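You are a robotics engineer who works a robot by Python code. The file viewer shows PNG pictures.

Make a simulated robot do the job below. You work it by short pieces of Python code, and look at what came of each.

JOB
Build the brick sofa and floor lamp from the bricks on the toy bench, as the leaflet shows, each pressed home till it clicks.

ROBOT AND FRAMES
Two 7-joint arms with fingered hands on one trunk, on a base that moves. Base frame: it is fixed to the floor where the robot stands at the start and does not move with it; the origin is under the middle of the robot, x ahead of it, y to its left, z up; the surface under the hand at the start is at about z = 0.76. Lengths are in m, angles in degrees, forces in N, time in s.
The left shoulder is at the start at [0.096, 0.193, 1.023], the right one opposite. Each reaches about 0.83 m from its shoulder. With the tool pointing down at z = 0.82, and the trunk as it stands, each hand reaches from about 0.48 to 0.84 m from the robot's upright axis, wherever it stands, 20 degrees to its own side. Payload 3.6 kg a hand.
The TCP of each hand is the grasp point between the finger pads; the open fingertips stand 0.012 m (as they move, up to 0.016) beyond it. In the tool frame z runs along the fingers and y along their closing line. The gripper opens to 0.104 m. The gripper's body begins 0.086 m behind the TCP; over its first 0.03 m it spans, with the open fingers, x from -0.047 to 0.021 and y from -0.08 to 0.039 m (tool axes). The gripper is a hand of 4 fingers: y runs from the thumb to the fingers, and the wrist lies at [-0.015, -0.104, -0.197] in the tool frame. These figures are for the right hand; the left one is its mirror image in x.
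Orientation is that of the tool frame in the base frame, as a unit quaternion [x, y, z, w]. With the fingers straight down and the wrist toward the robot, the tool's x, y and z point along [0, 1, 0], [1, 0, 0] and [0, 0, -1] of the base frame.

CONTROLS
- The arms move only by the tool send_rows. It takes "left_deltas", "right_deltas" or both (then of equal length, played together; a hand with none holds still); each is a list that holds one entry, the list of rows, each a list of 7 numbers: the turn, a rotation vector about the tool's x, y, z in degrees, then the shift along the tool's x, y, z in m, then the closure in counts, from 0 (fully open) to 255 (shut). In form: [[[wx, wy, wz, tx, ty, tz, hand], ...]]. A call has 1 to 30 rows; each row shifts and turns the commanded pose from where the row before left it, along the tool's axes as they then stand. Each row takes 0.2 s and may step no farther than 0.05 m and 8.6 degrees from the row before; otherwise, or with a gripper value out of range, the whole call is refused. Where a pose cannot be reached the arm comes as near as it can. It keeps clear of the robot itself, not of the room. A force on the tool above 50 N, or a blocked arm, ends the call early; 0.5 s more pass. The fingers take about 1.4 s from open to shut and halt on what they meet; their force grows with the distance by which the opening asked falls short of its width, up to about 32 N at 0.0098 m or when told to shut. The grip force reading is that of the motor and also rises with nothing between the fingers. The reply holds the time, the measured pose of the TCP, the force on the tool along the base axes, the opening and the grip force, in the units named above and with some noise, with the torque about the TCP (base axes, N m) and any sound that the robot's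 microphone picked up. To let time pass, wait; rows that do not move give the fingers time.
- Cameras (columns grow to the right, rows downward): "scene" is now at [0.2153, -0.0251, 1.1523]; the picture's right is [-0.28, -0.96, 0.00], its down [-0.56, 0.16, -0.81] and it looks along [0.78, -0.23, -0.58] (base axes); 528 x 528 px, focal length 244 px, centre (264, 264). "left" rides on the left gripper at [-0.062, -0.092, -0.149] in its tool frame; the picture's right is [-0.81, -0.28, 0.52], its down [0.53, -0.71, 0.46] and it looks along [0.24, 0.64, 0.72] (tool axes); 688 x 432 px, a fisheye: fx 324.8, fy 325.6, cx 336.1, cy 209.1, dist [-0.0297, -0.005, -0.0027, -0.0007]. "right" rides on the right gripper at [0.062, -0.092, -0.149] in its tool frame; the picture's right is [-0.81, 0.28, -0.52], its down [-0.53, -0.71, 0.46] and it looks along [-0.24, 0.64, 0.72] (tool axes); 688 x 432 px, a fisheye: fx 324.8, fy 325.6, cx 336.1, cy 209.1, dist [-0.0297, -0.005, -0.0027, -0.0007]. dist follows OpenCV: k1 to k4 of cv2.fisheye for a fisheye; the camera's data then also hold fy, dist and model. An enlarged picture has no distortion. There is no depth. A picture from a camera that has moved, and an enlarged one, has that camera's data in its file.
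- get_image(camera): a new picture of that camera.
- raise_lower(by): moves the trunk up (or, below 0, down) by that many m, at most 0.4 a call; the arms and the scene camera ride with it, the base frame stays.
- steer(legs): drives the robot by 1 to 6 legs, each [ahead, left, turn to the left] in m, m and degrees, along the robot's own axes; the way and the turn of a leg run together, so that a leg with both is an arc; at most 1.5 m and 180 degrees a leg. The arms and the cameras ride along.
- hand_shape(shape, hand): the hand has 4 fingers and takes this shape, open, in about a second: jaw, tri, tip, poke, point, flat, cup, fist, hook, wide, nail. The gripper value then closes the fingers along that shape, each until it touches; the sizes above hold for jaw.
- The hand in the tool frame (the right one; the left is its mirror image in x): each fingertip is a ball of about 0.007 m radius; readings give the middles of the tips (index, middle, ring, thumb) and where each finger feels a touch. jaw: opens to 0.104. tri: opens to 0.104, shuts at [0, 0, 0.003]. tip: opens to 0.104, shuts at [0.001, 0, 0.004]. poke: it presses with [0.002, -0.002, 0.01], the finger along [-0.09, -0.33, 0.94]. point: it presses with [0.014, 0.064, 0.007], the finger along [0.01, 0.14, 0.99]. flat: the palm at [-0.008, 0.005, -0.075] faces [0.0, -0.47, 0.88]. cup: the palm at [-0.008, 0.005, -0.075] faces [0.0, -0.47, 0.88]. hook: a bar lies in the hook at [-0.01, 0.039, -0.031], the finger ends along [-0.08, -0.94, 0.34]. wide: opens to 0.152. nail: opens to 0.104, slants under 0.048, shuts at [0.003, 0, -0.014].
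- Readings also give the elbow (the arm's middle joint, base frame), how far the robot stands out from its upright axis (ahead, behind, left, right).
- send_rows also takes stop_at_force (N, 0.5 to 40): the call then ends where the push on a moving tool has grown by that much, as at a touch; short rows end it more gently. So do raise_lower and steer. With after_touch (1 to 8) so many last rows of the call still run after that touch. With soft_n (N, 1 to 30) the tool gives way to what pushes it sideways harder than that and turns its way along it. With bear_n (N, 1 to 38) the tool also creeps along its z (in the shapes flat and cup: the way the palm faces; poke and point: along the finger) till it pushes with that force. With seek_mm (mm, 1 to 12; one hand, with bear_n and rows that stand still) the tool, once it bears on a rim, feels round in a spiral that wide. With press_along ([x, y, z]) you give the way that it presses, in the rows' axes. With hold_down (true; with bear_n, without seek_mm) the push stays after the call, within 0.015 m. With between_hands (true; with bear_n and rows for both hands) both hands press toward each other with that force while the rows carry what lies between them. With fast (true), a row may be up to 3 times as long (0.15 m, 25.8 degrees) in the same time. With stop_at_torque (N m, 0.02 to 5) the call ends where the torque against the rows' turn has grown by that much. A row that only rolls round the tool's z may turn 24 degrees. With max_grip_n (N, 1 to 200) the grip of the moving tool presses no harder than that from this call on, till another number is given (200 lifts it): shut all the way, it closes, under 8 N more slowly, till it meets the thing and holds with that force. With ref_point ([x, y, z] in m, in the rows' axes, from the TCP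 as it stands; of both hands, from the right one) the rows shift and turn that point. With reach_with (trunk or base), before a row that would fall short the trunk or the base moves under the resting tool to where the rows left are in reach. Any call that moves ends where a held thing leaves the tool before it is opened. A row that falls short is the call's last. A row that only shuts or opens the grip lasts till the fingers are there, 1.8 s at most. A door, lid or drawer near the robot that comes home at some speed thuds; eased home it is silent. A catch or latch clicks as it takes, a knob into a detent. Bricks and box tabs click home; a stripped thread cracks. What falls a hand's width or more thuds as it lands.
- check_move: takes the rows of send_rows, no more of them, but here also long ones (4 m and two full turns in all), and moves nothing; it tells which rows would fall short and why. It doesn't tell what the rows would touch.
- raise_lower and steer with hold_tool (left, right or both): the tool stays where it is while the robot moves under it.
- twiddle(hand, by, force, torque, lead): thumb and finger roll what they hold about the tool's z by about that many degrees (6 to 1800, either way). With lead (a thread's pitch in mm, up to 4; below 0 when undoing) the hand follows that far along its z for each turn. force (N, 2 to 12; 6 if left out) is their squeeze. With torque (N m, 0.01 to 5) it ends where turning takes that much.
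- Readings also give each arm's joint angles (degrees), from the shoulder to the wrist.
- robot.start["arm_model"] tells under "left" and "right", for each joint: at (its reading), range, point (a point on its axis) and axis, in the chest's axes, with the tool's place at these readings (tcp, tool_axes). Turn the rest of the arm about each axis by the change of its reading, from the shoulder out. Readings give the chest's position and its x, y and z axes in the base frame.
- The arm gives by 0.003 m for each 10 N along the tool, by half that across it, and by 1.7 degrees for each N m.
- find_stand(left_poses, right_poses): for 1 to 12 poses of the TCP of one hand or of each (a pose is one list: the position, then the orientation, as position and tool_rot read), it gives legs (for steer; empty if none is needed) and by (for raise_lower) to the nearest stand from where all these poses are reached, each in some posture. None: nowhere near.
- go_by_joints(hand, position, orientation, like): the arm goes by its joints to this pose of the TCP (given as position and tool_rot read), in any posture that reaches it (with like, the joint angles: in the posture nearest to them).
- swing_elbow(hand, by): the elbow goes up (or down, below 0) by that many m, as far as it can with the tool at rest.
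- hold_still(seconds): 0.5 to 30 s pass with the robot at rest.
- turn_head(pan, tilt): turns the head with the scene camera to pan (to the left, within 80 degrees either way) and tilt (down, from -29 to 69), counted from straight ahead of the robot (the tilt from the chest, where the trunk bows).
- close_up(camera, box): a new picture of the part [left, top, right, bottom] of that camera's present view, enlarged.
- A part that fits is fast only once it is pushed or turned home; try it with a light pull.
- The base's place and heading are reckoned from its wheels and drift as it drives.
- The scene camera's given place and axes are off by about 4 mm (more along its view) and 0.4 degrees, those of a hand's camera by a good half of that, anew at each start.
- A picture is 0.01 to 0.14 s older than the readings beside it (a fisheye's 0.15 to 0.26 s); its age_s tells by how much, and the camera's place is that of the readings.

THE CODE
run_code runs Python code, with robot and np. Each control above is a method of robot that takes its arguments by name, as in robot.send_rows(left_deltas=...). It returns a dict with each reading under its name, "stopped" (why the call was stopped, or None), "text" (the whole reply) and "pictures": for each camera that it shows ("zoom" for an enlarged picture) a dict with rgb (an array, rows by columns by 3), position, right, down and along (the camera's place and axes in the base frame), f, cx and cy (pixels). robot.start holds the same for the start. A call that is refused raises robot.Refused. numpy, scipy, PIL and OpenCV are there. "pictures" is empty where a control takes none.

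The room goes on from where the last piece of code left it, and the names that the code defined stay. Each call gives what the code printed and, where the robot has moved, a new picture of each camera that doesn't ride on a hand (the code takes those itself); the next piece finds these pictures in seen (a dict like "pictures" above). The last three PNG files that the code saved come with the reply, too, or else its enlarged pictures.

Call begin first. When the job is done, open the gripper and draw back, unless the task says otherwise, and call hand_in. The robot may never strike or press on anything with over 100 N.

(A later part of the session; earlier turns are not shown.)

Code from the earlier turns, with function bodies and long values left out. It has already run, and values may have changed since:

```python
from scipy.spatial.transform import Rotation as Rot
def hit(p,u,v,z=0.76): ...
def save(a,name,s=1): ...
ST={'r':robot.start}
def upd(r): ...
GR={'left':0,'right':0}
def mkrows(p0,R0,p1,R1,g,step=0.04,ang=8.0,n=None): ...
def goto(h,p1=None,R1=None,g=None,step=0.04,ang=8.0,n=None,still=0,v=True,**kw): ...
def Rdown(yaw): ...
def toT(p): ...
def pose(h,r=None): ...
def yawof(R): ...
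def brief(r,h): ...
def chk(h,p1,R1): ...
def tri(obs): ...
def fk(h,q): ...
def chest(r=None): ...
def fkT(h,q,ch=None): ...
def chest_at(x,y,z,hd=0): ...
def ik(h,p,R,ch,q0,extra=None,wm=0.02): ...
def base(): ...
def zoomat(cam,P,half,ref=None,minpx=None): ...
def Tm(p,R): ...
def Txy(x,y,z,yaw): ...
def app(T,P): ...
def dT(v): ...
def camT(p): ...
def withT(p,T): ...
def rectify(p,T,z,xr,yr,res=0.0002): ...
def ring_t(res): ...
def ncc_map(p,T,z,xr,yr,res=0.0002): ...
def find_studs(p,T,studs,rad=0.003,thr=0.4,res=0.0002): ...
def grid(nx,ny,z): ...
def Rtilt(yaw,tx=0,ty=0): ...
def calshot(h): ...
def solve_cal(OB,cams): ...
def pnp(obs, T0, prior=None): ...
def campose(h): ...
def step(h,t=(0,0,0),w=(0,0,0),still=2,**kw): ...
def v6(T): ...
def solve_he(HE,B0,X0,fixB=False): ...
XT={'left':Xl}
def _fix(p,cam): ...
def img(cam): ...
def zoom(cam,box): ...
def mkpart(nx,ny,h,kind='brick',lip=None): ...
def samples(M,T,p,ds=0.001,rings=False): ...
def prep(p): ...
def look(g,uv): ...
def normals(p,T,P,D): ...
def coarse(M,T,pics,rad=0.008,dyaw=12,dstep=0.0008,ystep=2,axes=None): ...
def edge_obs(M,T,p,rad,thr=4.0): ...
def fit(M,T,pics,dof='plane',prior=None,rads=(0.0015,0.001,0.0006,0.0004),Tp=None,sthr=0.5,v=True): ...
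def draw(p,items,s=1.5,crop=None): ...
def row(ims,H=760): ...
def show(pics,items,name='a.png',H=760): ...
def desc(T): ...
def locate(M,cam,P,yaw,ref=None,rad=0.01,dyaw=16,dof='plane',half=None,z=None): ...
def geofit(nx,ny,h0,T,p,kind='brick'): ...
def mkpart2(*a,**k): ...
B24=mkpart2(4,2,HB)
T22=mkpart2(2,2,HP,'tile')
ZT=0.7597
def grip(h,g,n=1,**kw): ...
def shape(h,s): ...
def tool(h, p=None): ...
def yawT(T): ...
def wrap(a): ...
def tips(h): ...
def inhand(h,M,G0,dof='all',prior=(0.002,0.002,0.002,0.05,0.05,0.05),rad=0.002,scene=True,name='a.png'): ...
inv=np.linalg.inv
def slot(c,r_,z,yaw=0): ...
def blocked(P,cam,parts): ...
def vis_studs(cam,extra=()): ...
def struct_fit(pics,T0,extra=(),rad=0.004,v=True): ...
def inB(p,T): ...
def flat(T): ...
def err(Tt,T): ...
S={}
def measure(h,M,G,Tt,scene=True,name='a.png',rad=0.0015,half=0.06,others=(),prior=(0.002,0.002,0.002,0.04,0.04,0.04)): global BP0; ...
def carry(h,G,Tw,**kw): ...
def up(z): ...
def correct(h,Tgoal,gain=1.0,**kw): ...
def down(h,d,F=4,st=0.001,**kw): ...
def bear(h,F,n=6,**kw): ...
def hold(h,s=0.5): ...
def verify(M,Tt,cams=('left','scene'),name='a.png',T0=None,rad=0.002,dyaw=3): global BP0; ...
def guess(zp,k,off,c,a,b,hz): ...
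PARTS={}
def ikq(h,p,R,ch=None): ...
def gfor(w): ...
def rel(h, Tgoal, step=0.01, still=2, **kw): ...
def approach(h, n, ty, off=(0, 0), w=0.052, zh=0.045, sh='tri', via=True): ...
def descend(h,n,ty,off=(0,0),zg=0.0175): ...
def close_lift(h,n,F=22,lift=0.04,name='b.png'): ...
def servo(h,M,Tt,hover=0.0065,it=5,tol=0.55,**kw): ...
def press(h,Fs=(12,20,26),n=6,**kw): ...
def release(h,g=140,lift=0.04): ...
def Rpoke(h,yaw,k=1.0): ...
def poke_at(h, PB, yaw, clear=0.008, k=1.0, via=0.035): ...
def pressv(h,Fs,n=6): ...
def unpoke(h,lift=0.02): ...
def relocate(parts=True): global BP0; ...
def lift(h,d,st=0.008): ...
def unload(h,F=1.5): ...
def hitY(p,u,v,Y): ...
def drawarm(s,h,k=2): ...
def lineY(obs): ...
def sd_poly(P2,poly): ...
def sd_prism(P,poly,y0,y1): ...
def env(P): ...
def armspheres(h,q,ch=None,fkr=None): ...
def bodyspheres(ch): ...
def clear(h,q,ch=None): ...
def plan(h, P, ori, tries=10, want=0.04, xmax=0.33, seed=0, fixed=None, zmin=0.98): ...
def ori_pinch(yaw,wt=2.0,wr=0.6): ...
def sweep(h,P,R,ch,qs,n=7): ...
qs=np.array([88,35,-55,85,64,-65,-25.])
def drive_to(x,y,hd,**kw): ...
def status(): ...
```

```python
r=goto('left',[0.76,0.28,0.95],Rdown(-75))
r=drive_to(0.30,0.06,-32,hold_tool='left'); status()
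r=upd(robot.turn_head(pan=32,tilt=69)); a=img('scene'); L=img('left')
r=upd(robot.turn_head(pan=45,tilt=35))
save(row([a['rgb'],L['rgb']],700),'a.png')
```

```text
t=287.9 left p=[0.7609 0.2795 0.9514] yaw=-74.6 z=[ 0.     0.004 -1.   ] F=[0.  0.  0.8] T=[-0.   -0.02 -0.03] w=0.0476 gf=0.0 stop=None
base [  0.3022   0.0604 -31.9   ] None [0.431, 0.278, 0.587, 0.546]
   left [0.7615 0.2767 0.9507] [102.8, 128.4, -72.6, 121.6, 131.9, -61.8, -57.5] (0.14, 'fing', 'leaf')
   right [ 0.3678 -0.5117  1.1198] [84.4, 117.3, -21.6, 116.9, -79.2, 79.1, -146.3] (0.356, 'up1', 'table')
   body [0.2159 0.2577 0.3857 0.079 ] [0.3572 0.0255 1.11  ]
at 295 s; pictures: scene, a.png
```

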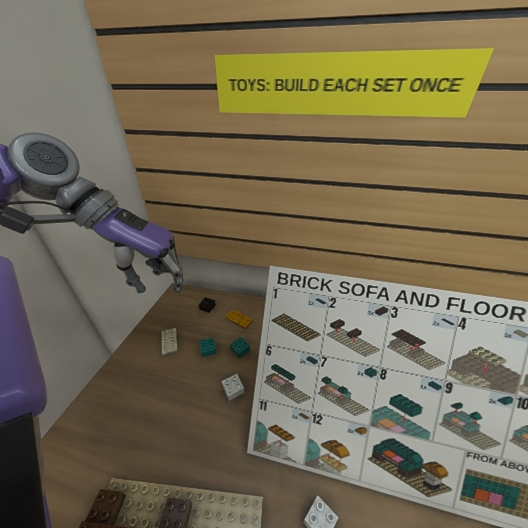

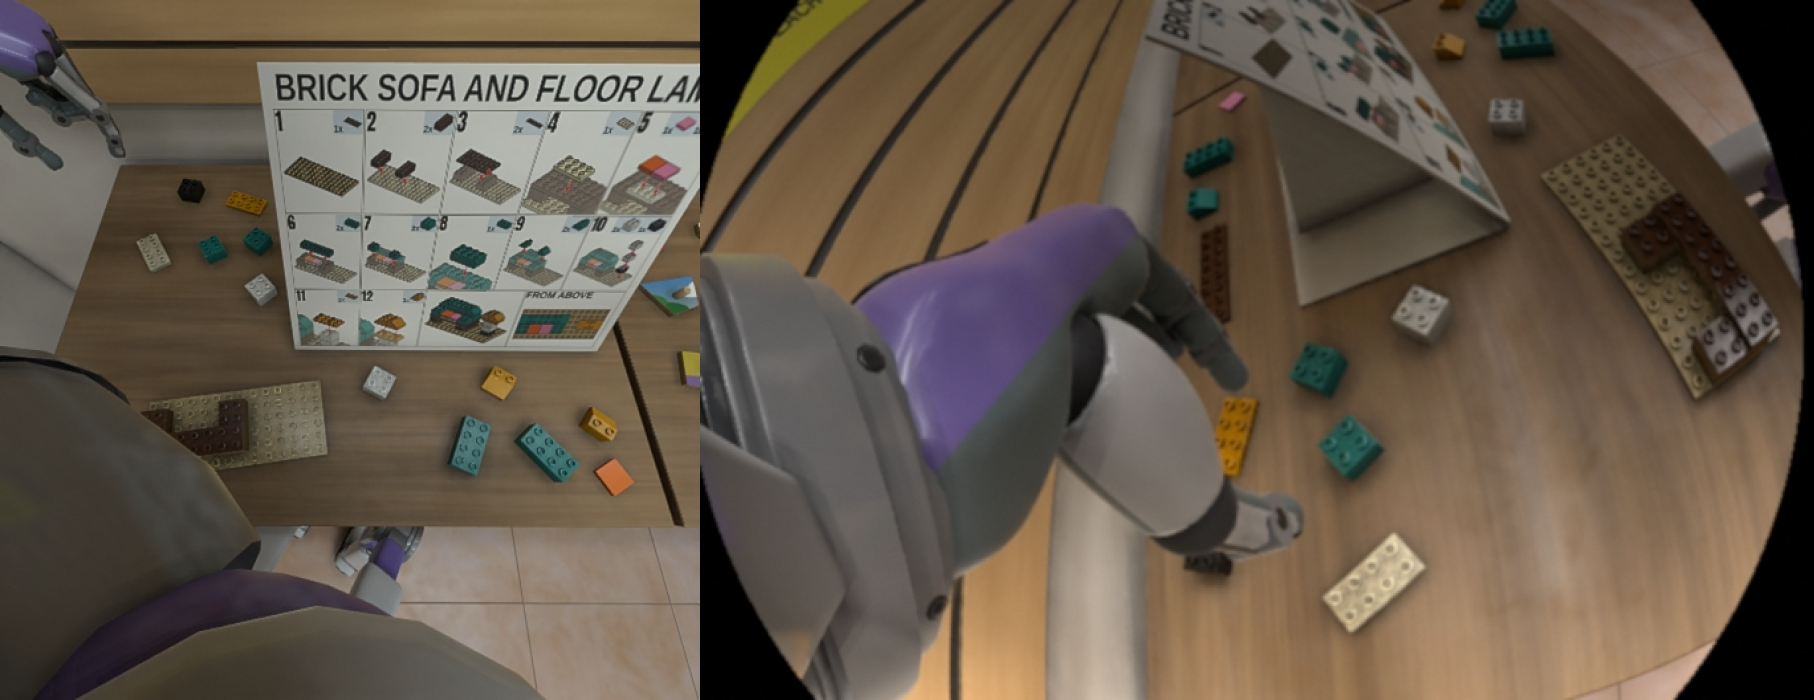

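```python
k=432/700; f=lambda u,v:((u-700)*k,v*k)
s=img('scene')
print('leaflet top',tri([(L,*f(1146,41)),(s,269,266)]),'foot',hit(L,*f(1303,305),0.762), 'front',hit(L,*f(1508,218),0.77))
ims=[]
for n in ('bplate2','tslope2'):
    M,T=PARTS[n]; T,z_=locate(M,'left',T[:3,3],yawT(T),L,rad=0.008,dyaw=4); PARTS[n]=(M,T); ims.append(draw(z_,[(M,T)]))
T,z_=locate(B24,'left',hit(L,*f(1208,155),0.772),-10,L,rad=0.008,dyaw=20); PARTS['teal3']=(B24,T); ims.append(draw(z_,[(B24,T)]))
T,z_=locate(T22,'left',hit(L,*f(1232,101),0.765),0,L,rad=0.008,dyaw=45); PARTS['pink']=(T22,T); ims.append(draw(z_,[(T22,T)]))
save(row(ims,500),'a.png')
print(toT(ST['r']['left_elbow']))
```

```text
leaflet top (array([0.7698, 0.0808, 1.0222]), [np.float64(0.0005), np.float64(0.0005)]) foot [0.8072 0.0783 0.762 ] front [0.6191 0.0782 0.77  ]
  fit inl/edges/studs [(339, 471, 12)]
   xyz=[0.8951 0.0003 0.7597] rpy=[  0.    0.  -90.2] 20.8
  fit inl/edges/studs [(133, 229, 2)]
   xyz=[ 0.9049 -0.1104  0.7597] rpy=[  0.    0.  176.9] 24.4
  fit inl/edges/studs [(181, 318, 6)]
   xyz=[ 0.8971 -0.1923  0.7597] rpy=[ 0.   0.  -7.3] 23.9
  fit inl/edges/studs [(133, 183, 0)]
   xyz=[ 0.8603 -0.3102  0.7597] rpy=[ 0.   0.  32.1] 22.9
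[0.4749 0.4879 1.1657]
at 295 s; pictures: a.png
```

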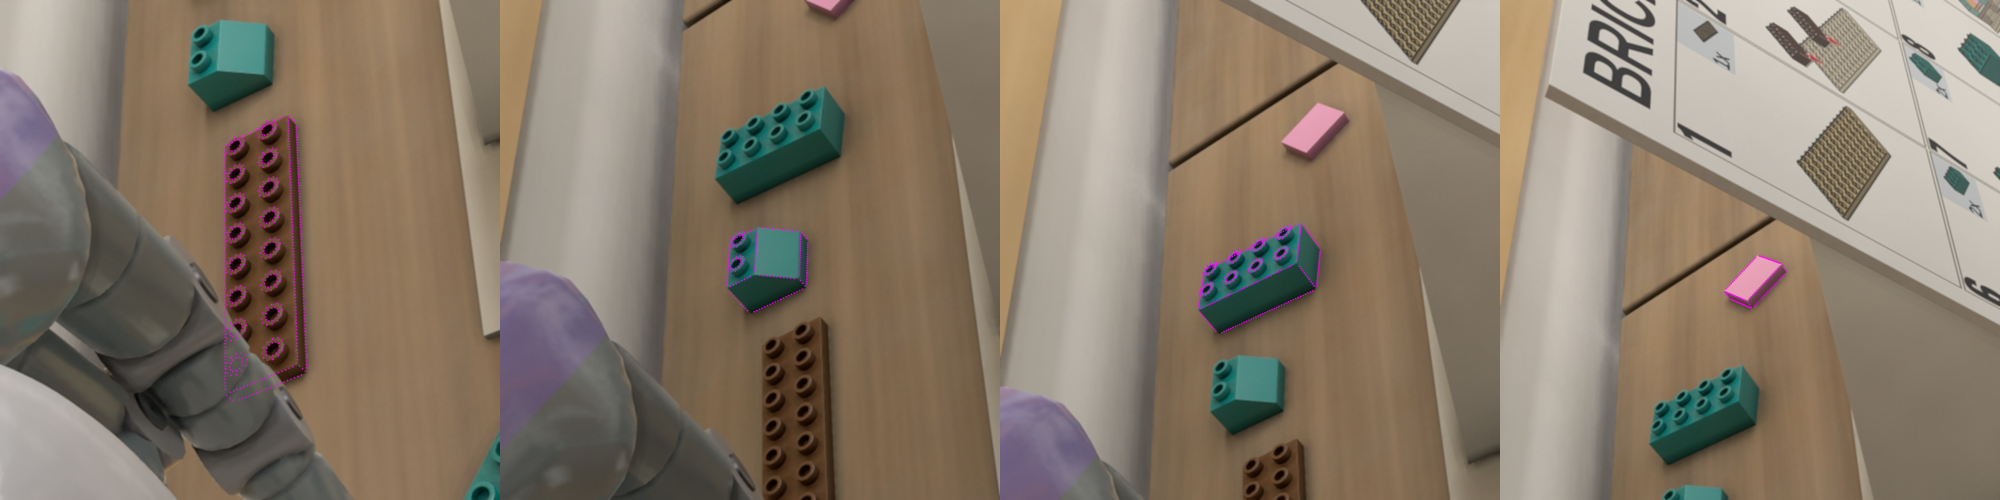

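```python
EO=np.array([-0.004,-0.003,0])
_env=env
def env(P): return _env(P-EO)
def safe_goto(h,p1,R1=None,step=0.025,minc=0.010,F=5,still=0):
    p0,R0=pose(h); p1=np.array(p1,float); R1=R0 if R1 is None else R1
    rv=(R0.inv()*R1).as_rotvec(degrees=True); n=int(max(1,np.ceil(np.linalg.norm(p1-p0)/step),np.ceil(np.linalg.norm(rv)/7))); worst=(9,)
    for i in range(1,n+1):
        p=p0+(p1-p0)*i/n; R=R0*Rot.from_rotvec(rv*i/n,degrees=True); qc=np.array(ST['r'][h+'_joint angles']); el=fkT(h,qc)[2][3]
        q,e,m=ik(h,p,R,chest(),qc,extra=lambda P_,R_,pts,axs:(pts[3]-el)*0.5); c=clear(h,q); cn=clear(h,qc)
        if e>0.003 or (c[0]<minc and c[0]<cn[0]): print('   !! predicted',p,e,c,q.round(0)); return False
        r=goto(h,p,R,step=0.01,ang=3,v=False,still=still if i==n else 0,stop_at_force=F); c=clear(h,r[h+'_joint angles']); worst=min(worst,c)
        if r['stopped'] or 'out of reach' in r['text'] or (c[0]<minc-0.003 and c[0]<cn[0]): brief(r,h); print('   !! actual',c); return False
    brief(r,h); print('   worst',worst,'q',r[h+'_joint angles']); return True
r=upd(robot.swing_elbow(hand='left',by=-0.12)); brief(r,'left'); status()
M,T=PARTS['bplate2']; Rg=Rtilt(yawT(T),0,3)
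ok=safe_goto('left',[0.87,0.22,0.83],Rg) and safe_goto('left',[0.89,0.12,0.805],Rg)
L=img('left'); save(row([L['rgb'],drawarm(img('scene'),'left')],700),'a.png')
```

```text
t=296.8 left p=[0.7615 0.2768 0.9506] yaw=-74.9 z=[ 0.003 -0.001 -1.   ] F=[ 0.9 -0.3  0.2] T=[-0.04  0.01  0.02] w=0.0476 gf=0.1 stop=None
   left [0.7615 0.2768 0.9506] [141.1, 124.6, -88.7, 121.6, 115.6, -82.3, -43.3] (0.143, 'fing', 'leaf')
   right [ 0.368  -0.5117  1.1196] [84.2, 117.3, -21.4, 116.8, -79.1, 79.1, -146.3] (0.354, 'up1', 'table')
   body [0.2136 0.2564 0.3818 0.0766] [0.3571 0.0251 1.1103]
t=307.0 left p=[0.8698 0.2205 0.8292] yaw=-90.1 z=[ 0.055  0.002 -0.998] F=[-0.1  0.   0.4] T=[0.01 0.   0.03] w=0.0476 gf=0.1 stop=None
   worst (0.053, 'wr2', 'wall') q [138.8, 99.3, -117.2, 99.3, 119.3, -59.8, -70.3]
t=313.5 left p=[0.8924 0.1193 0.8025] yaw=-90.0 z=[ 0.042  0.003 -0.999] F=[-0.4 -0.1  0.3] T=[-0.03  0.02  0.01] w=0.0476 gf=0.0 stop=None
   worst (0.028, 'wr2', 'wall') q [132.3, 82.6, -119.4, 97.8, 121.3, -45.2, -61.9]
at 313 s; pictures: scene, a.png
```

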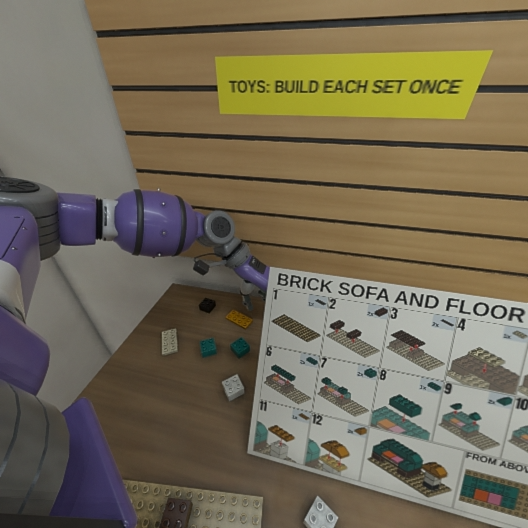

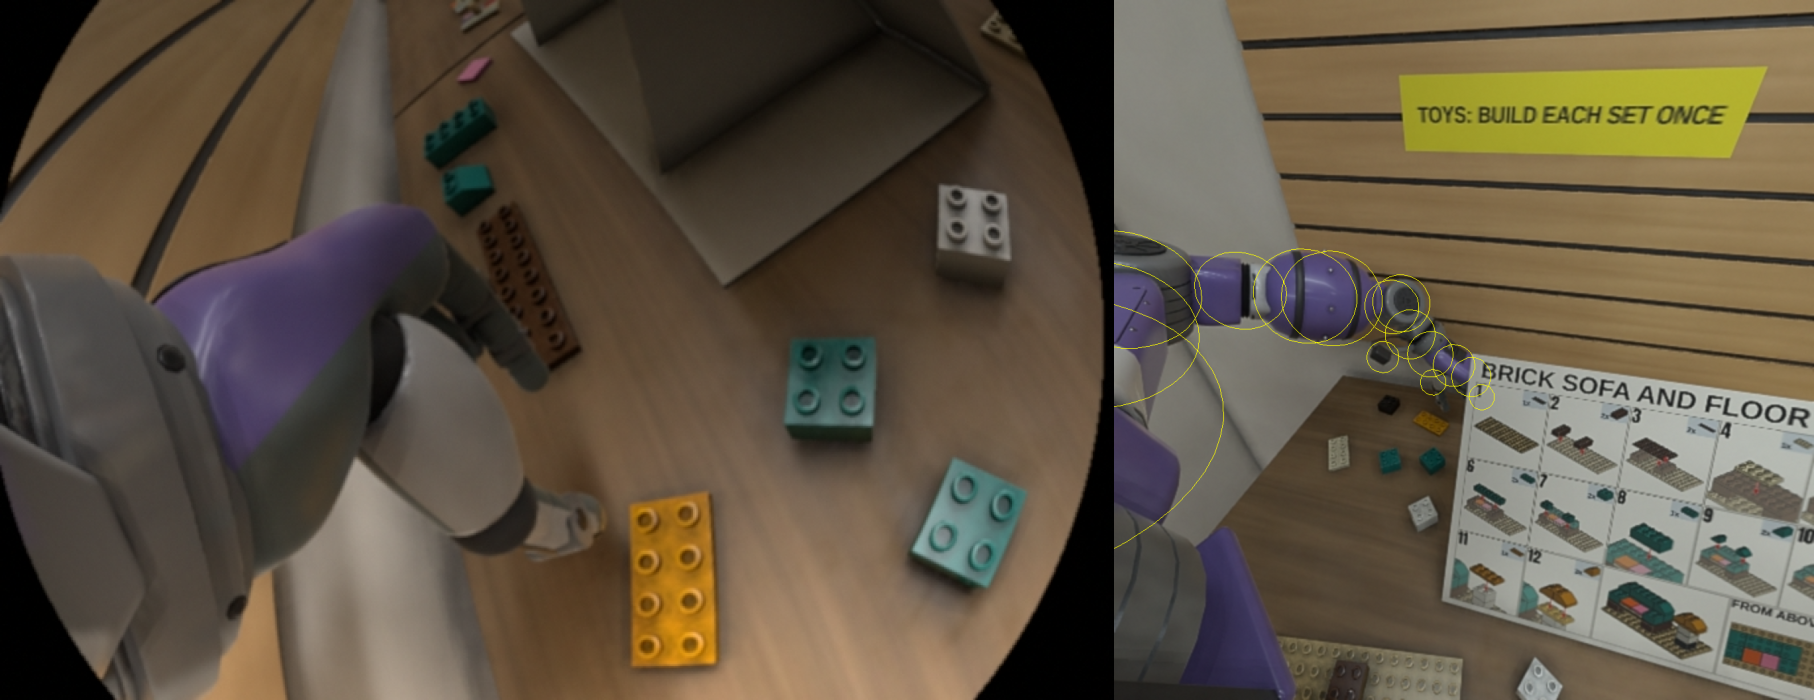

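```python
r=grip('left',127,2); tips('left')
M,T=PARTS['bplate2']; Rg=Rtilt(yawT(T),0,1.5)
ok=safe_goto('left',[T[0,3],T[1,3],0.797],Rg,still=3)
if ok:
    p=img('left'); T,z_=locate(M,'left',T[:3,3],yawT(T),p,rad=0.004,dyaw=3); PARTS['bplate2']=(M,T); S['ToolW']=camT(p)@inv(XT['left'])
    show([z_],[(M,T)],H=700)
```

```text
tips [[0.2, 32.5, 3.2], [9.3, -2.7, -46.7], [24.9, -7.0, -55.2], [0.3, -34.2, 2.7]] touch None
t=321.6 left p=[ 0.8953 -0.0001  0.7973] yaw=-90.1 z=[ 0.023  0.005 -1.   ] F=[-0.2 -0.2  0.2] T=[ 0.01 -0.02  0.01] w=0.0514 gf=0.1 stop=None
   worst (0.016, 'wr2', 'wall') q [128.8, 63.7, -118.8, 93.8, 118.8, -36.5, -47.3]
  fit inl/edges/studs [(295, 471, 12)]
   xyz=[ 0.8963 -0.0021  0.7597] rpy=[  0.    0.  -90.3] 16.5
at 322 s; pictures: scene, a.png
```

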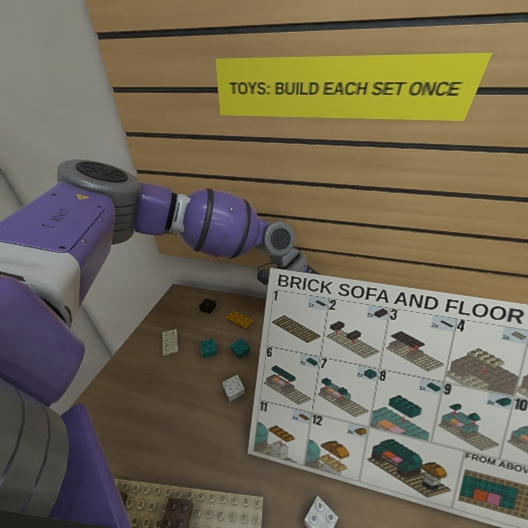

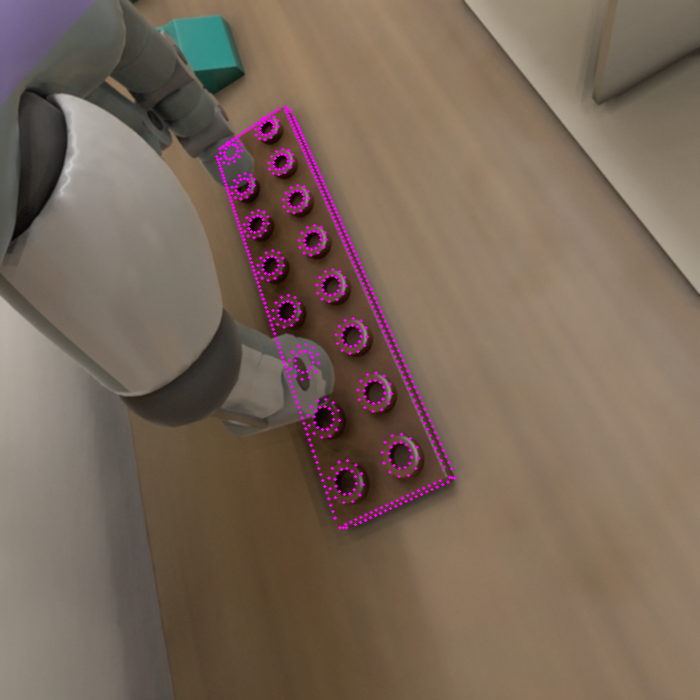

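```python
def descend(h,n,ty,off=(0,0),zg=0.0175,tilt=(0,0),F=4):
    M,T=PARTS[n]; Tg=Tm(app(T,[off[0],off[1],zg]),Rtilt(yawT(T)+ty,*tilt))
    Tn=S['ToolW']@dT(v6(inv(S['ToolW'])@Tm(*pose(h)))*[0,0,0.5,0.5,0.5,0.5])
    Tmid=Tg.copy(); Tmid[2,3]=Tn[2,3]-0.003; Rg=Rot.from_matrix(Tg[:3,:3])
    rows=mkrows(Tn[:3,3],Rot.from_matrix(Tn[:3,:3]),Tmid[:3,3],Rg,GR[h],step=0.005,ang=3)
    rows+=mkrows(Tmid[:3,3],Rg,Tg[:3,3],Rg,GR[h],step=0.004)
    r=upd(robot.send_rows(**{h+'_deltas':[rows]},stop_at_force=F)); brief(r,h); return r
r=grip('left',134,2); tips('left')
r=descend('left','bplate2',0,zg=0.023,tilt=(0,1.0),off=(0,0.0))
r=down('left',0.010,3); tips('left')
r=bear('left',4,4); tips('left')
G,T=inhand('left',M,inv(tool('left'))@T,dof='z',prior=None,name=None)
r=grip('left',200,3,max_grip_n=6); brief(r,'left'); tips('left')
r=down('left',-0.014,None,0.002); tips('left')
G,T=inhand('left',M,G,rad=0.003,prior=(0.004,0.004,0.004,0.1,0.1,0.1),scene=False)
```

```text
tips [[-0.4, 31.9, 3.3], [9.3, -2.7, -46.7], [24.9, -7.0, -55.2], [0.4, -32.9, 3.2]] touch None
t=323.5 left p=[ 0.895  -0.0023  0.7823] yaw=-90.1 z=[ 0.017 -0.004 -1.   ] F=[0.4 0.6 0.8] T=[-0.01 -0.02  0.01] w=0.0504 gf=0.2 stop=None
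t=325.3 left p=[ 0.8944 -0.0008  0.7789] yaw=-90.1 z=[ 0.015 -0.005 -1.   ] F=[-0.8  0.2  1.1] T=[0.01 0.04 0.  ] w=0.0503 gf=0.1 stop=stopped in row 7 (left hand): the force on the tool changed by as much as was asked; the commanded pose now lies on the row's line, as far along as the tool got
   > stopped in row 7 (left hand): the force on the tool changed by as much as was asked; the commanded pose now lies on the row's line, as far along as the tool got
   tips [[-0.4, 31.9, 3.3], [9.3, -2.7, -46.7], [24.9, -7.0, -55.2], [0.4, -32.9, 3.2]] touch [[0.0018, 0.0353, 0.0093], None, None, None]
t=326.6 left p=[ 0.8945 -0.001   0.7794] yaw=-90.1 z=[ 0.017 -0.004 -1.   ] F=[0.1 0.6 4.9] T=[0.08 0.02 0.03] w=0.0471 gf=0.0 stop=None
   tips [[-0.5, 31.8, 5.1], [9.3, -2.7, -46.7], [24.9, -7.0, -55.2], [0.5, -32.9, 4.4]] touch [[-0.0013, 0.0339, 0.0121], None, None, [-0.0044, -0.0375, 0.0117]]
  fit inl/edges/studs [(358, 471, 10)]
   world xyz=[ 0.8957 -0.0015  0.7596] rpy=[ -0.    0.  -90.1] in hand xyz=[ 0.0001 -0.0001  0.0193] rpy=[179.   -0.2  89.9]
t=327.7 left p=[ 0.8943 -0.0025  0.7783] yaw=-90.1 z=[ 0.017 -0.004 -1.   ] F=[-0.5  1.2  5.2] T=[ 0.05  0.03 -0.09] w=0.0352 gf=6.3 stop=None
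   tips [[0.1, 24.6, 4.4], [9.5, -2.9, -50.9], [24.9, -7.4, -58.7], [0.3, -27.6, 2.9]] touch [[0.0023, 0.0245, 0.0103], None, None, [0.0021, -0.0278, 0.0085]]
t=329.5 left p=[ 0.8948 -0.0024  0.7895] yaw=-90.1 z=[ 0.017 -0.004 -1.   ] F=[0.5 0.3 0.4] T=[0.03 0.04 0.01] w=0.0335 gf=5.5 stop=None
   tips [[-0.5, 22.7, 3.3], [9.1, -2.5, -58.6], [25.6, -3.2, -65.9], [0.2, -27.3, 3.6]] touch [[0.0009, 0.0236, 0.0103], None, None, [0.0003, -0.0293, 0.0115]]
  fit inl/edges/studs [(270, 471, 9)]
   world xyz=[0.8962 0.0013 0.7703] rpy=[  1.    0.  -89.9] in hand xyz=[ 0.0009 -0.0015  0.0203] rpy=[-179.9   -0.3   89.8]
at 330 s; pictures: scene, a.png
```

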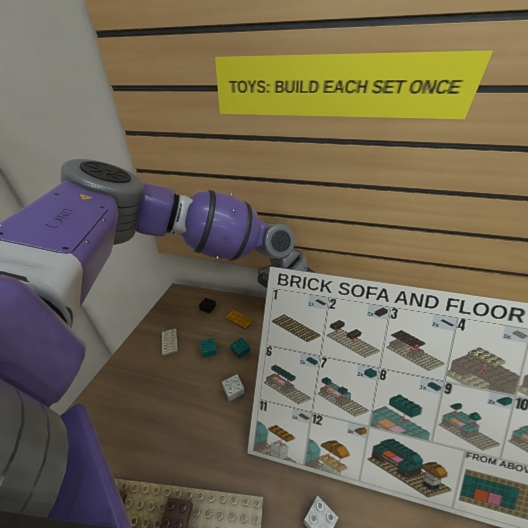

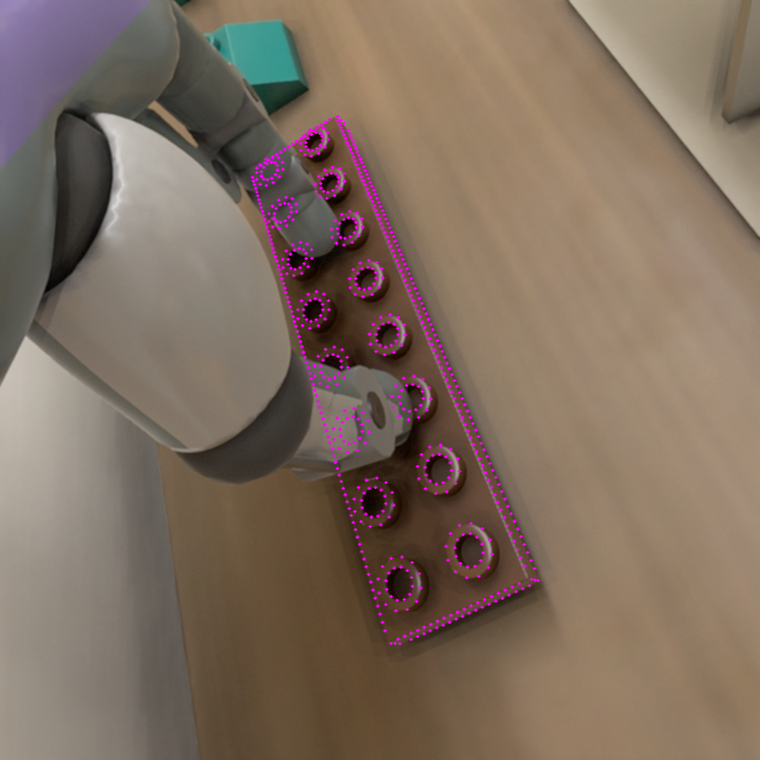

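```python
def setdown(h,n,G,g=130,F=3,lift_=0.03):
    M,_=PARTS[n]; Tw=tool(h)@G; d=Tw[2,3]-ZT
    if d>0.008: down(h,d-0.006,4,0.004)
    r=down(h,0.012,F); assert r['stopped'],'no touch'
    G,T=inhand(h,M,G,rad=0.002,prior=(0.004,0.004,0.004,0.1,0.1,0.1),name=None)
    r=grip(h,g,2); brief(r,h); down(h,-0.008,None,0.002); lift(h,lift_-0.008)
    hold(h); p=img(h); T,z_=locate(M,h,T[:3,3],yawT(T),p,rad=0.004,dyaw=4); PARTS[n]=(M,T); return z_
print(ikq('left',[0.70,0.29,0.79],Rdown(-90)))
ok=safe_goto('left',[0.892,0.0,0.815]) and safe_goto('left',[0.88,0.20,0.815]) and safe_goto('left',[0.70,0.29,0.815],Rdown(-88)); tips('left')
if ok:
    z_=setdown('left','bplate2',G,g=140); show([z_],[PARTS['bplate2']],H=600)
```

```text
(array([  93.,  123., -101.,  122.,  135.,  -43.,  -95.]), np.float64(0.0), 22)
t=331.3 left p=[0.8913 0.0021 0.8144] yaw=-90.1 z=[ 0.017 -0.004 -1.   ] F=[-0.1  0.6 -0.1] T=[ 0.03  0.03 -0.03] w=0.0335 gf=6.0 stop=None
   worst (0.017, 'wr2', 'wall') q [132.4, 65.2, -119.7, 95.8, 119.2, -38.2, -46.1]
t=342.7 left p=[0.8806 0.2003 0.8141] yaw=-90.1 z=[ 0.015 -0.005 -1.   ] F=[-0.4 -0.6 -0.7] T=[-0.    0.01  0.01] w=0.0335 gf=6.2 stop=None
   worst (0.02, 'wr2', 'wall') q [130.3, 93.2, -113.4, 95.5, 124.2, -56.2, -71.5]
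t=354.8 left p=[0.6991 0.2919 0.8157] yaw=-88.0 z=[-0.     0.002 -1.   ] F=[0.3 0.  0.2] T=[-0.02  0.01  0.  ] w=0.0335 gf=5.7 stop=None
   worst (0.055, 'wr2', 'wall') q [122.7, 132.5, -105.2, 125.1, 117.8, -63.2, -75.4]
   tips [[-0.5, 22.7, 3.3], [9.1, -2.5, -58.6], [25.6, -3.2, -65.9], [0.2, -27.3, 3.6]] touch [[0.0012, 0.0235, 0.0111], None, None, [-0.0001, -0.029, 0.0114]]
t=356.7 left p=[0.7002 0.2898 0.7855] yaw=-88.0 z=[-0.     0.002 -1.   ] F=[0.4 0.3 0.4] T=[ 0.01 -0.03  0.01] w=0.0335 gf=5.7 stop=None
t=358.9 left p=[0.6997 0.2907 0.7808] yaw=-88.0 z=[-0.     0.002 -1.   ] F=[ 0.1 -0.   0.8] T=[0.08 0.   0.03] w=0.035 gf=5.5 stop=stopped in row 9 (left hand): the force on the tool changed by as much as was asked; the commanded pose now lies on the row's line, as far along as the tool got
   > stopped in row 9 (left hand): the force on the tool changed by as much as was asked; the commanded pose now lies on the row's line, as far along as the tool got
  fit inl/edges/studs [(352, 471, 8)]
   world xyz=[0.7029 0.2921 0.7601] rpy=[  1.2  -0.6 -88.1] in hand xyz=[ 0.0014 -0.0013  0.0208] rpy=[-178.8    0.8   90. ]
t=360.1 left p=[0.6998 0.2908 0.7807] yaw=-88.0 z=[-0.     0.002 -1.   ] F=[-0.1 -0.6  0.1] T=[ 0.02  0.01 -0.03] w=0.0473 gf=0.0 stop=None
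t=361.3 left p=[0.6994 0.2894 0.7883] yaw=-88.0 z=[-0.     0.002 -1.   ] F=[0.1 0.4 0.6] T=[ 0.    0.01 -0.02] w=0.0473 gf=0.3 stop=None
t=362.3 left p=[0.6995 0.2904 0.8108] yaw=-87.9 z=[-0.     0.002 -1.   ] F=[ 0.2 -1.   0.3] T=[-0.    0.01  0.01] w=0.0473 gf=0.1 stop=None
t=362.8 left p=[0.6996 0.2901 0.8107] yaw=-88.0 z=[-0.     0.002 -1.   ] F=[-0.6 -1.3 -0.6] T=[ 0.02 -0.   -0.02] w=0.0473 gf=0.0 stop=None
  fit inl/edges/studs [(381, 471, 13)]
   xyz=[0.701  0.2928 0.7597] rpy=[  0.    0.  -88.4] 19.6
at 363 s; pictures: scene, a.png
```

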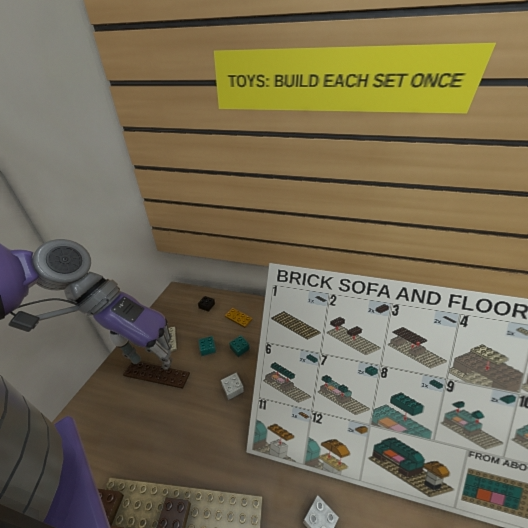

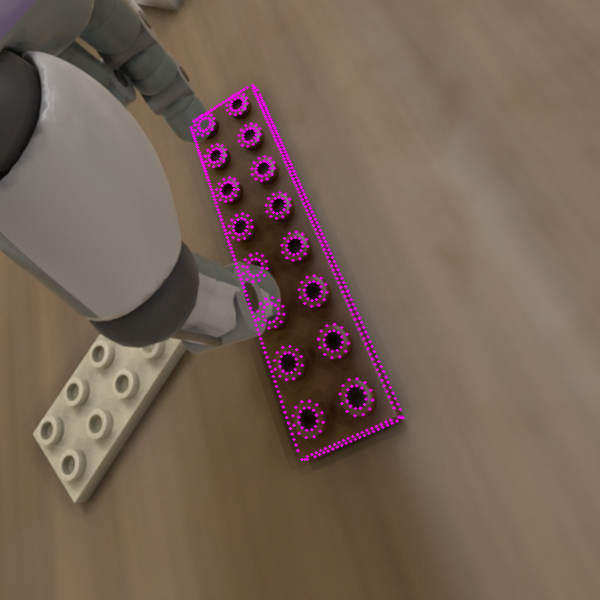

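```python
status()
print(ikq('left',[0.635,0.225,0.776],Rtilt(-130,0,7)),ikq('left',[0.63,0.35,0.776],Rtilt(-95,0,7)))
r=lift('left',0.02); r=shape('left','tri'); r=grip('left',gfor(0.050),2)
M,T=PARTS['tslope2']; Rg=Rtilt(yawT(T)+90,0,7); P=app(T,[-0.004,0,0])
ok=safe_goto('left',[0.87,0.22,0.82],Rg,step=0.04) and safe_goto('left',[0.895,0.05,0.805]) and safe_goto('left',[P[0]-0.003,P[1],0.803],still=3)
if ok:
    p=img('left'); T,z_=locate(M,'left',T[:3,3],yawT(T),p,rad=0.005,dyaw=4); PARTS['tslope2']=(M,T); S['ToolW']=camT(p)@inv(XT['left'])
    save(row([p['rgb'],draw(z_,[(M,T)])],700),'a.png')
```

```text
left [0.6996 0.2901 0.8107] [122.1, 131.5, -107.7, 124.3, 117.2, -61.0, -76.5] (0.078, 'fing', 'table')
   right [ 0.3678 -0.5117  1.1198] [83.9, 117.4, -20.2, 116.2, -78.6, 79.6, -146.6] (0.35, 'up1', 'table')
   body [0.2113 0.2543 0.3807 0.0741] [0.3576 0.0256 1.1059]
(array([ 103.,  118., -107.,  135.,  116.,  -53., -106.]), np.float64(0.0), 9) (array([  95.,  138., -113.,  123.,  140.,  -45., -123.]), np.float64(0.0), 9)
t=363.7 left p=[0.6987 0.2899 0.8307] yaw=-88.0 z=[-0.     0.002 -1.   ] F=[ 0.1  0.3 -0.1] T=[ 0.02 -0.02  0.02] w=0.0473 gf=0.1 stop=None
t=376.6 left p=[0.8696 0.2194 0.8193] yaw=-93.2 z=[ 0.117 -0.004 -0.993] F=[-0.1  0.2  0.4] T=[-0.01 -0.06  0.03] w=0.0494 gf=0.0 stop=None
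   worst (0.062, 'wr2', 'wall') q [124.4, 99.6, -105.7, 101.2, 121.4, -55.5, -76.0]
t=386.2 left p=[0.8934 0.0507 0.8068] yaw=-93.2 z=[ 0.117 -0.004 -0.993] F=[ 0.  -0.3 -0.5] T=[-0.02 -0.01  0.  ] w=0.0494 gf=0.0 stop=None
   worst (0.029, 'wr2', 'wall') q [125.7, 75.4, -109.5, 101.0, 111.4, -41.5, -51.1]
t=396.2 left p=[ 0.906  -0.1086  0.8048] yaw=-93.2 z=[ 0.117 -0.004 -0.993] F=[-0.2 -0.2  0.6] T=[ 0.01 -0.    0.03] w=0.0494 gf=0.1 stop=None
   worst (0.014, 'wr2', 'wall') q [123.0, 48.9, -107.4, 86.6, 105.9, -37.2, -34.8]
  fit inl/edges/studs [(198, 229, 2)]
   xyz=[ 0.9057 -0.1126  0.7597] rpy=[  0.    0.  176.8] 22.4
at 396 s; pictures: scene, a.png
```

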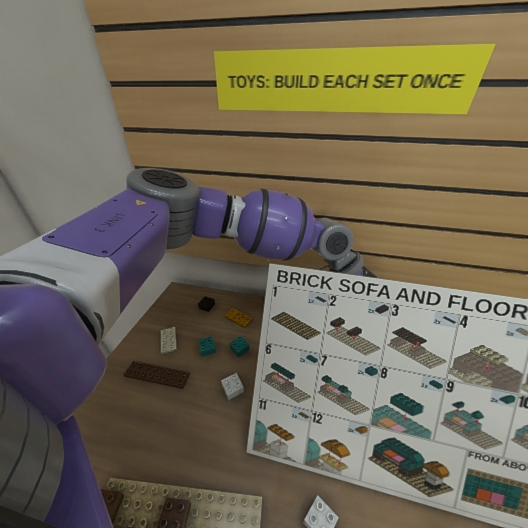

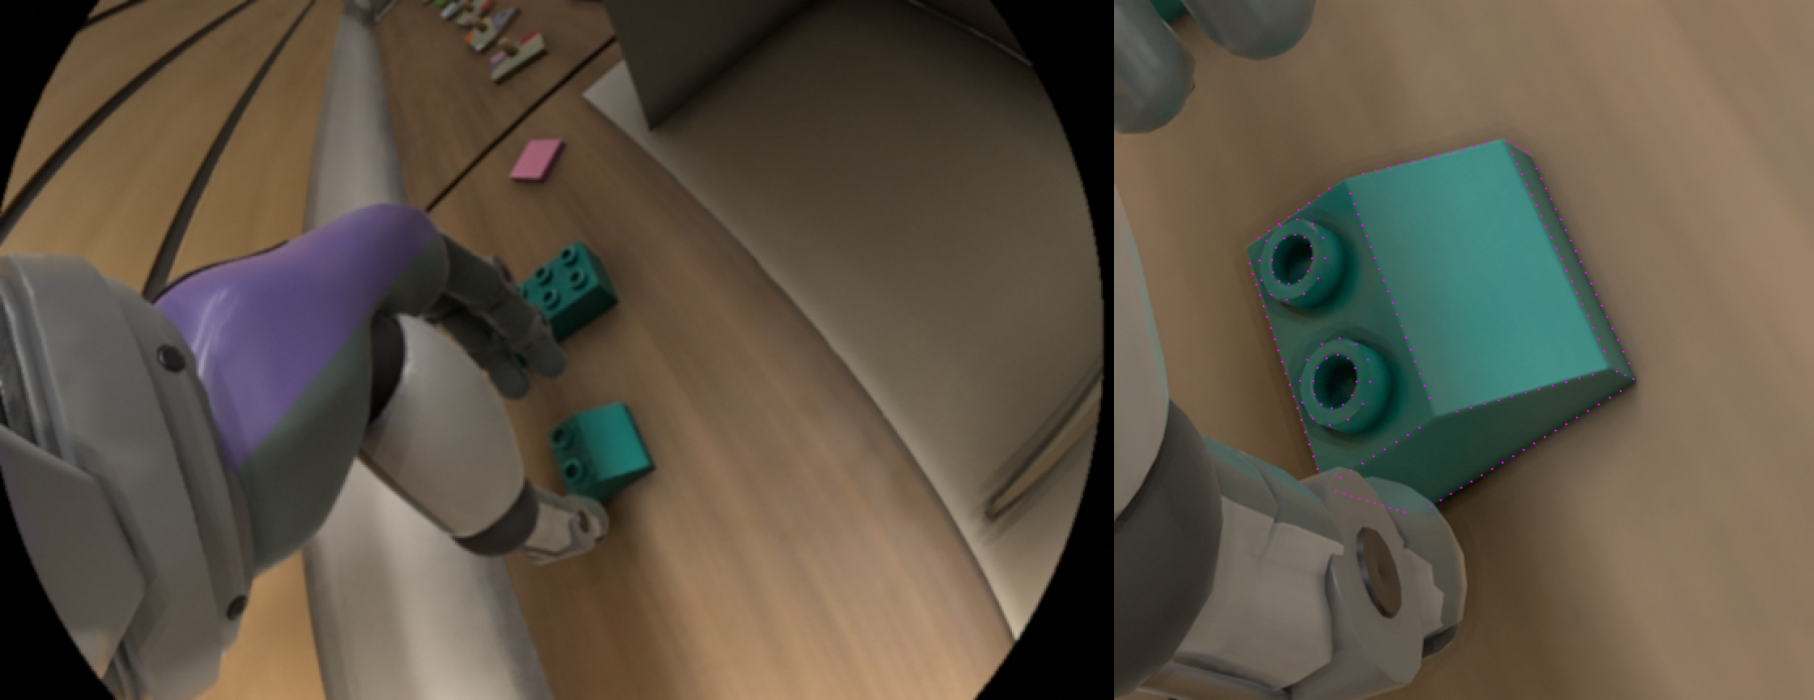

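```python
Tp,zp=locate(T22,'left',PARTS['pink'][1][:3,3],32,p,rad=0.006,dyaw=6); PARTS['pink']=(T22,Tp)
k=432/700; print('foot right corner',hit(p,583*k,95*k,0.762),'rib',hit(p,650*k,129*k,0.763),'table edge',hit(p,428*k,209*k),hit(p,612*k,43*k))
r=descend('left','tslope2',90,off=(-0.003,0),zg=0.015,tilt=(0,8))
if not r['stopped']:
    G=close_lift('left','tslope2',F=14,lift=0.032,name=None); status()
    G,T=inhand('left',M,G,scene=False)
```

```text
fit inl/edges/studs [(149, 183, 0)]
   xyz=[ 0.861  -0.314   0.7597] rpy=[ 0.   0.  31.9] 22.5
foot right corner [ 0.8069 -0.3429  0.762 ] rib [ 0.7967 -0.259   0.763 ] table edge [ 0.9566 -0.3858  0.76  ] [ 0.7591 -0.3803  0.76  ]
t=398.4 left p=[ 0.9089 -0.1135  0.774 ] yaw=-93.1 z=[ 0.139 -0.005 -0.99 ] F=[-0.4  0.1  0.3] T=[ 0.02 -0.04  0.  ] w=0.0494 gf=0.0 stop=None
t=400.3 left p=[ 0.9086 -0.114   0.7741] yaw=-93.1 z=[ 0.141 -0.005 -0.99 ] F=[-0.   0.5  1.4] T=[ 0.01  0.02 -0.02] w=0.026 gf=13.5 stop=None
   tips [[-8.9, 19.0, 3.7], [9.4, 19.8, 4.1], [25.8, -7.0, -61.8], [-0.5, -22.6, 3.1]] touch [[-0.0094, 0.0152, 0.0042], [0.0085, 0.0149, 0.0039], None, [-0.0001, -0.017, 0.0027]]
t=401.5 left p=[ 0.9082 -0.1136  0.7838] yaw=-93.1 z=[ 0.141 -0.005 -0.99 ] F=[ 0.8 -0.6 -0.3] T=[ 0.    0.   -0.01] w=0.026 gf=13.9 stop=None
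  fit inl/edges/studs [(135, 229, 0)]
   world xyz=[ 0.9057 -0.1121  0.7911] rpy=[ -1.1   0.4 176.4] in hand xyz=[-0.0053 -0.0001  0.0141] rpy=[ 179.1    7.8 -179.6]
   left [ 0.9079 -0.1142  0.8063] [124.8, 48.2, -109.6, 87.2, 104.9, -35.4, -33.3] (0.017, 'wr2', 'wall')
   right [ 0.3678 -0.5117  1.1198] [83.9, 117.4, -20.3, 116.2, -78.6, 79.6, -146.6] (0.35, 'up1', 'table')
   body [0.2102 0.2531 0.3801 0.0732] [0.3583 0.0247 1.1054]
  fit inl/edges/studs [(135, 229, 0)]
   world xyz=[ 0.9057 -0.1121  0.7911] rpy=[ -1.2   0.4 176.3] in hand xyz=[-0.0053 -0.0001  0.0141] rpy=[ 179.1    7.8 -179.6]
at 403 s; pictures: scene, a.png
```

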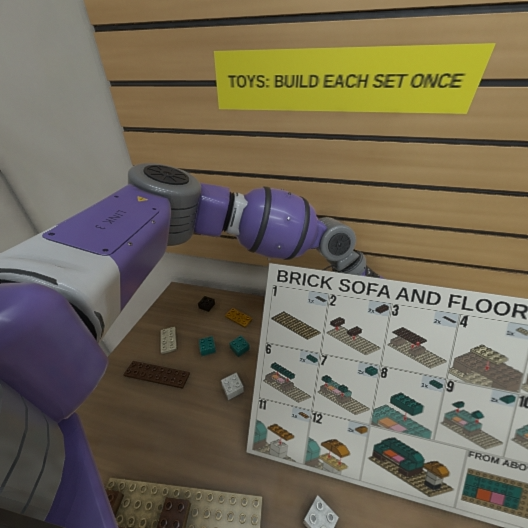

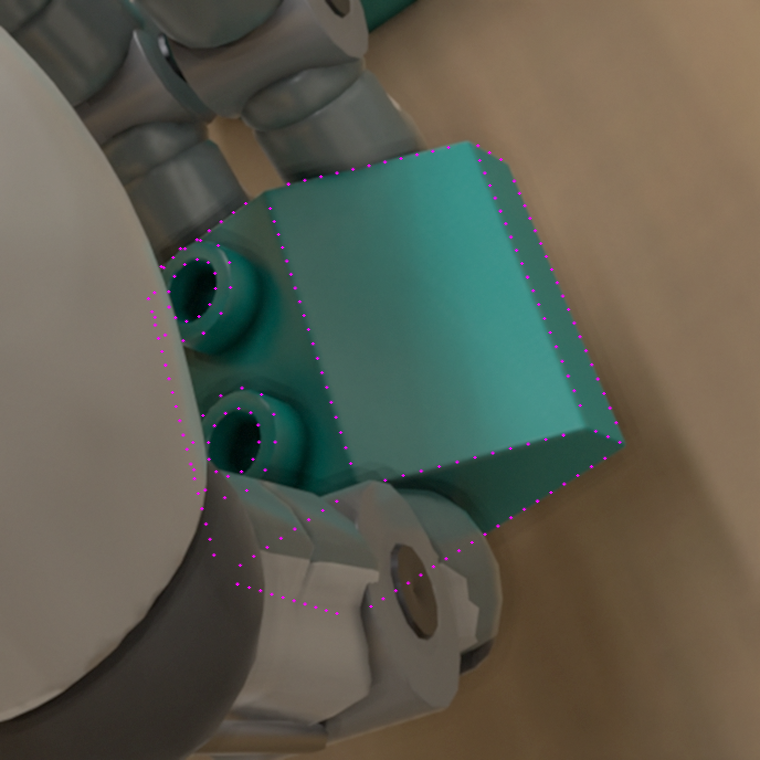

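```python
for P,yw in [((0.645,0.19),-130),((0.65,0.19),-135),((0.84,0.385),-135),((0.885,0.08),-135)]:
    R=Rtilt(yw,0,8); q,e,m=ikq('left',[*P,0.775],R); print(P,yw,q,e,m,clear('left',q))
ok=safe_goto('left',[0.895,0.05,0.812]) and safe_goto('left',[0.87,0.21,0.822])
```

```text
(0.645, 0.19) -130 [ 108.  113. -109.  137.  112.  -51.  -97.] 0.0 7 (0.046, 'fing', 'table')
(0.65, 0.19) -135 [ 108.  111. -108.  135.  113.  -54. -101.] 0.0 9 (0.044, 'fing', 'table')
(0.84, 0.385) -135 [ 103.   95.  -99.   67.  134.  -88. -144.] 0.0 27 (0.026, 'wr1', 'wall')
(0.885, 0.08) -135 [ 122.   67. -111.   82.  134.  -65. -108.] 0.0 30 (-0.024, 'wr2', 'wall')
t=412.3 left p=[0.8967 0.0497 0.8117] yaw=-93.1 z=[ 0.141 -0.005 -0.99 ] F=[-1.  -0.8 -0.4] T=[-0.03 -0.01 -0.01] w=0.0253 gf=14.3 stop=None
   worst (0.018, 'wr2', 'wall') q [123.6, 76.0, -106.9, 101.7, 109.2, -41.1, -50.3]
t=421.8 left p=[0.8705 0.2111 0.8221] yaw=-93.1 z=[ 0.141 -0.005 -0.99 ] F=[-0.4 -0.5 -0.4] T=[-0.01 -0.02  0.04] w=0.0251 gf=14.0 stop=None
   worst (0.037, 'wr2', 'wall') q [121.7, 99.8, -102.2, 103.3, 120.4, -53.8, -74.5]
at 422 s; pictures: scene
```

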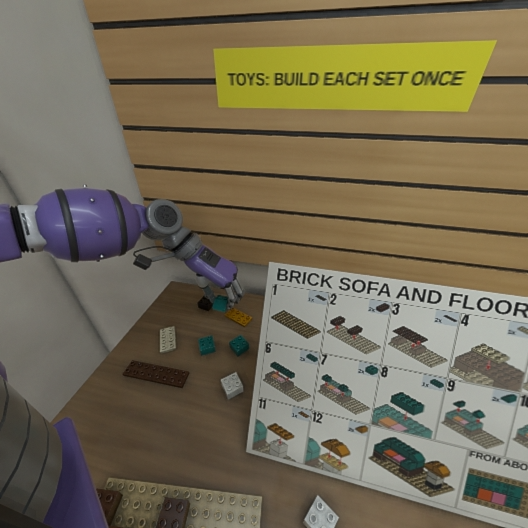

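```python
def carry_safe(h,G,Tw,**kw):
    Tg=Tw@inv(G); return safe_goto(h,Tg[:3,3],Rot.from_matrix(Tg[:3,:3]),**kw)
ok=carry_safe('left',G,Txy(0.72,0.21,0.81,145),step=0.04) and carry_safe('left',G,Txy(0.643,0.19,0.80,135),step=0.04) and carry_safe('left',G,Txy(0.643,0.19,0.772,135))
if ok:
    z_=setdown('left','tslope2',G,g=gfor(0.048),lift_=0.045); show([z_],[PARTS['tslope2']],H=500); status()
```

```text
t=430.0 left p=[0.7223 0.2077 0.8253] yaw=-124.5 z=[ 0.103 -0.09  -0.991] F=[-0.1  0.9 -0.3] T=[ 0.    0.01 -0.01] w=0.0251 gf=14.0 stop=None
   worst (0.076, 'fing', 'leaf') q [120.8, 112.5, -101.9, 124.9, 121.5, -67.6, -94.0]
t=434.6 left p=[0.6461 0.1873 0.8141] yaw=-134.9 z=[ 0.08  -0.111 -0.991] F=[ 0.1 -0.9  0.1] T=[0.   0.01 0.02] w=0.0249 gf=14.1 stop=None
   worst (0.063, 'fing', 'leaf') q [117.7, 116.4, -104.1, 138.7, 116.9, -65.6, -95.5]
t=436.6 left p=[0.6458 0.1899 0.7854] yaw=-134.5 z=[ 0.087 -0.11  -0.99 ] F=[-0.2  0.6 -1. ] T=[-0.01  0.02 -0.06] w=0.0248 gf=14.4 stop=None
   worst (0.056, 'fing', 'table') q [115.4, 114.2, -109.2, 136.8, 114.0, -60.1, -98.2]
t=437.3 left p=[0.6455 0.1895 0.7813] yaw=-134.5 z=[ 0.087 -0.11  -0.99 ] F=[ 0.  -0.1 -0.3] T=[ 0.01  0.04 -0.02] w=0.0251 gf=13.5 stop=None
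t=439.9 left p=[0.6452 0.1879 0.775 ] yaw=-134.5 z=[ 0.085 -0.107 -0.991] F=[-0.7 -0.4  0.3] T=[ 0.   -0.03 -0.01] w=0.0261 gf=14.2 stop=stopped in row 10 (left hand): the force on the tool changed by as much as was asked; the commanded pose now lies on the row's line, as far along as the tool got
   > stopped in row 10 (left hand): the force on the tool changed by as much as was asked; the commanded pose now lies on the row's line, as far along as the tool got
  fit inl/edges/studs [(128, 229, 0)]
   world xyz=[0.6448 0.1924 0.761 ] rpy=[ -1.2   0.1 134.5] in hand xyz=[-0.0051 -0.0007  0.0135] rpy=[ 177.9    7.8 -179.2]
t=441.4 left p=[0.6452 0.1878 0.7747] yaw=-134.5 z=[ 0.085 -0.109 -0.99 ] F=[-0.1 -0.8  0.3] T=[0.   0.01 0.04] w=0.0477 gf=0.0 stop=None
t=442.5 left p=[0.6454 0.1876 0.781 ] yaw=-134.5 z=[ 0.085 -0.109 -0.99 ] F=[-0.1  0.9  0.1] T=[0.01 0.02 0.  ] w=0.0477 gf=0.0 stop=None
t=443.9 left p=[0.645  0.1884 0.819 ] yaw=-134.6 z=[ 0.084 -0.101 -0.991] F=[ 0.4 -0.1 -0.8] T=[-0.03  0.02  0.  ] w=0.0477 gf=0.1 stop=None
t=444.4 left p=[0.6449 0.1884 0.8188] yaw=-134.6 z=[ 0.084 -0.101 -0.991] F=[-1.   1.   0.8] T=[ 0.03 -0.01 -0.03] w=0.0477 gf=0.0 stop=None
  fit inl/edges/studs [(179, 229, 0)]
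   xyz=[0.6439 0.1911 0.7597] rpy=[  0.    0.  134.3] 23.3
   left [0.6449 0.1884 0.8188] [114.7, 115.8, -103.0, 138.8, 116.7, -64.0, -95.5] (0.064, 'fing', 'leaf')
   right [ 0.3678 -0.5117  1.1198] [83.6, 117.6, -19.7, 115.9, -78.3, 79.8, -146.7] (0.348, 'up1', 'table')
   body [0.2085 0.2514 0.3793 0.0718] [0.3588 0.024  1.1031]
at 444 s; pictures: scene, a.png
```

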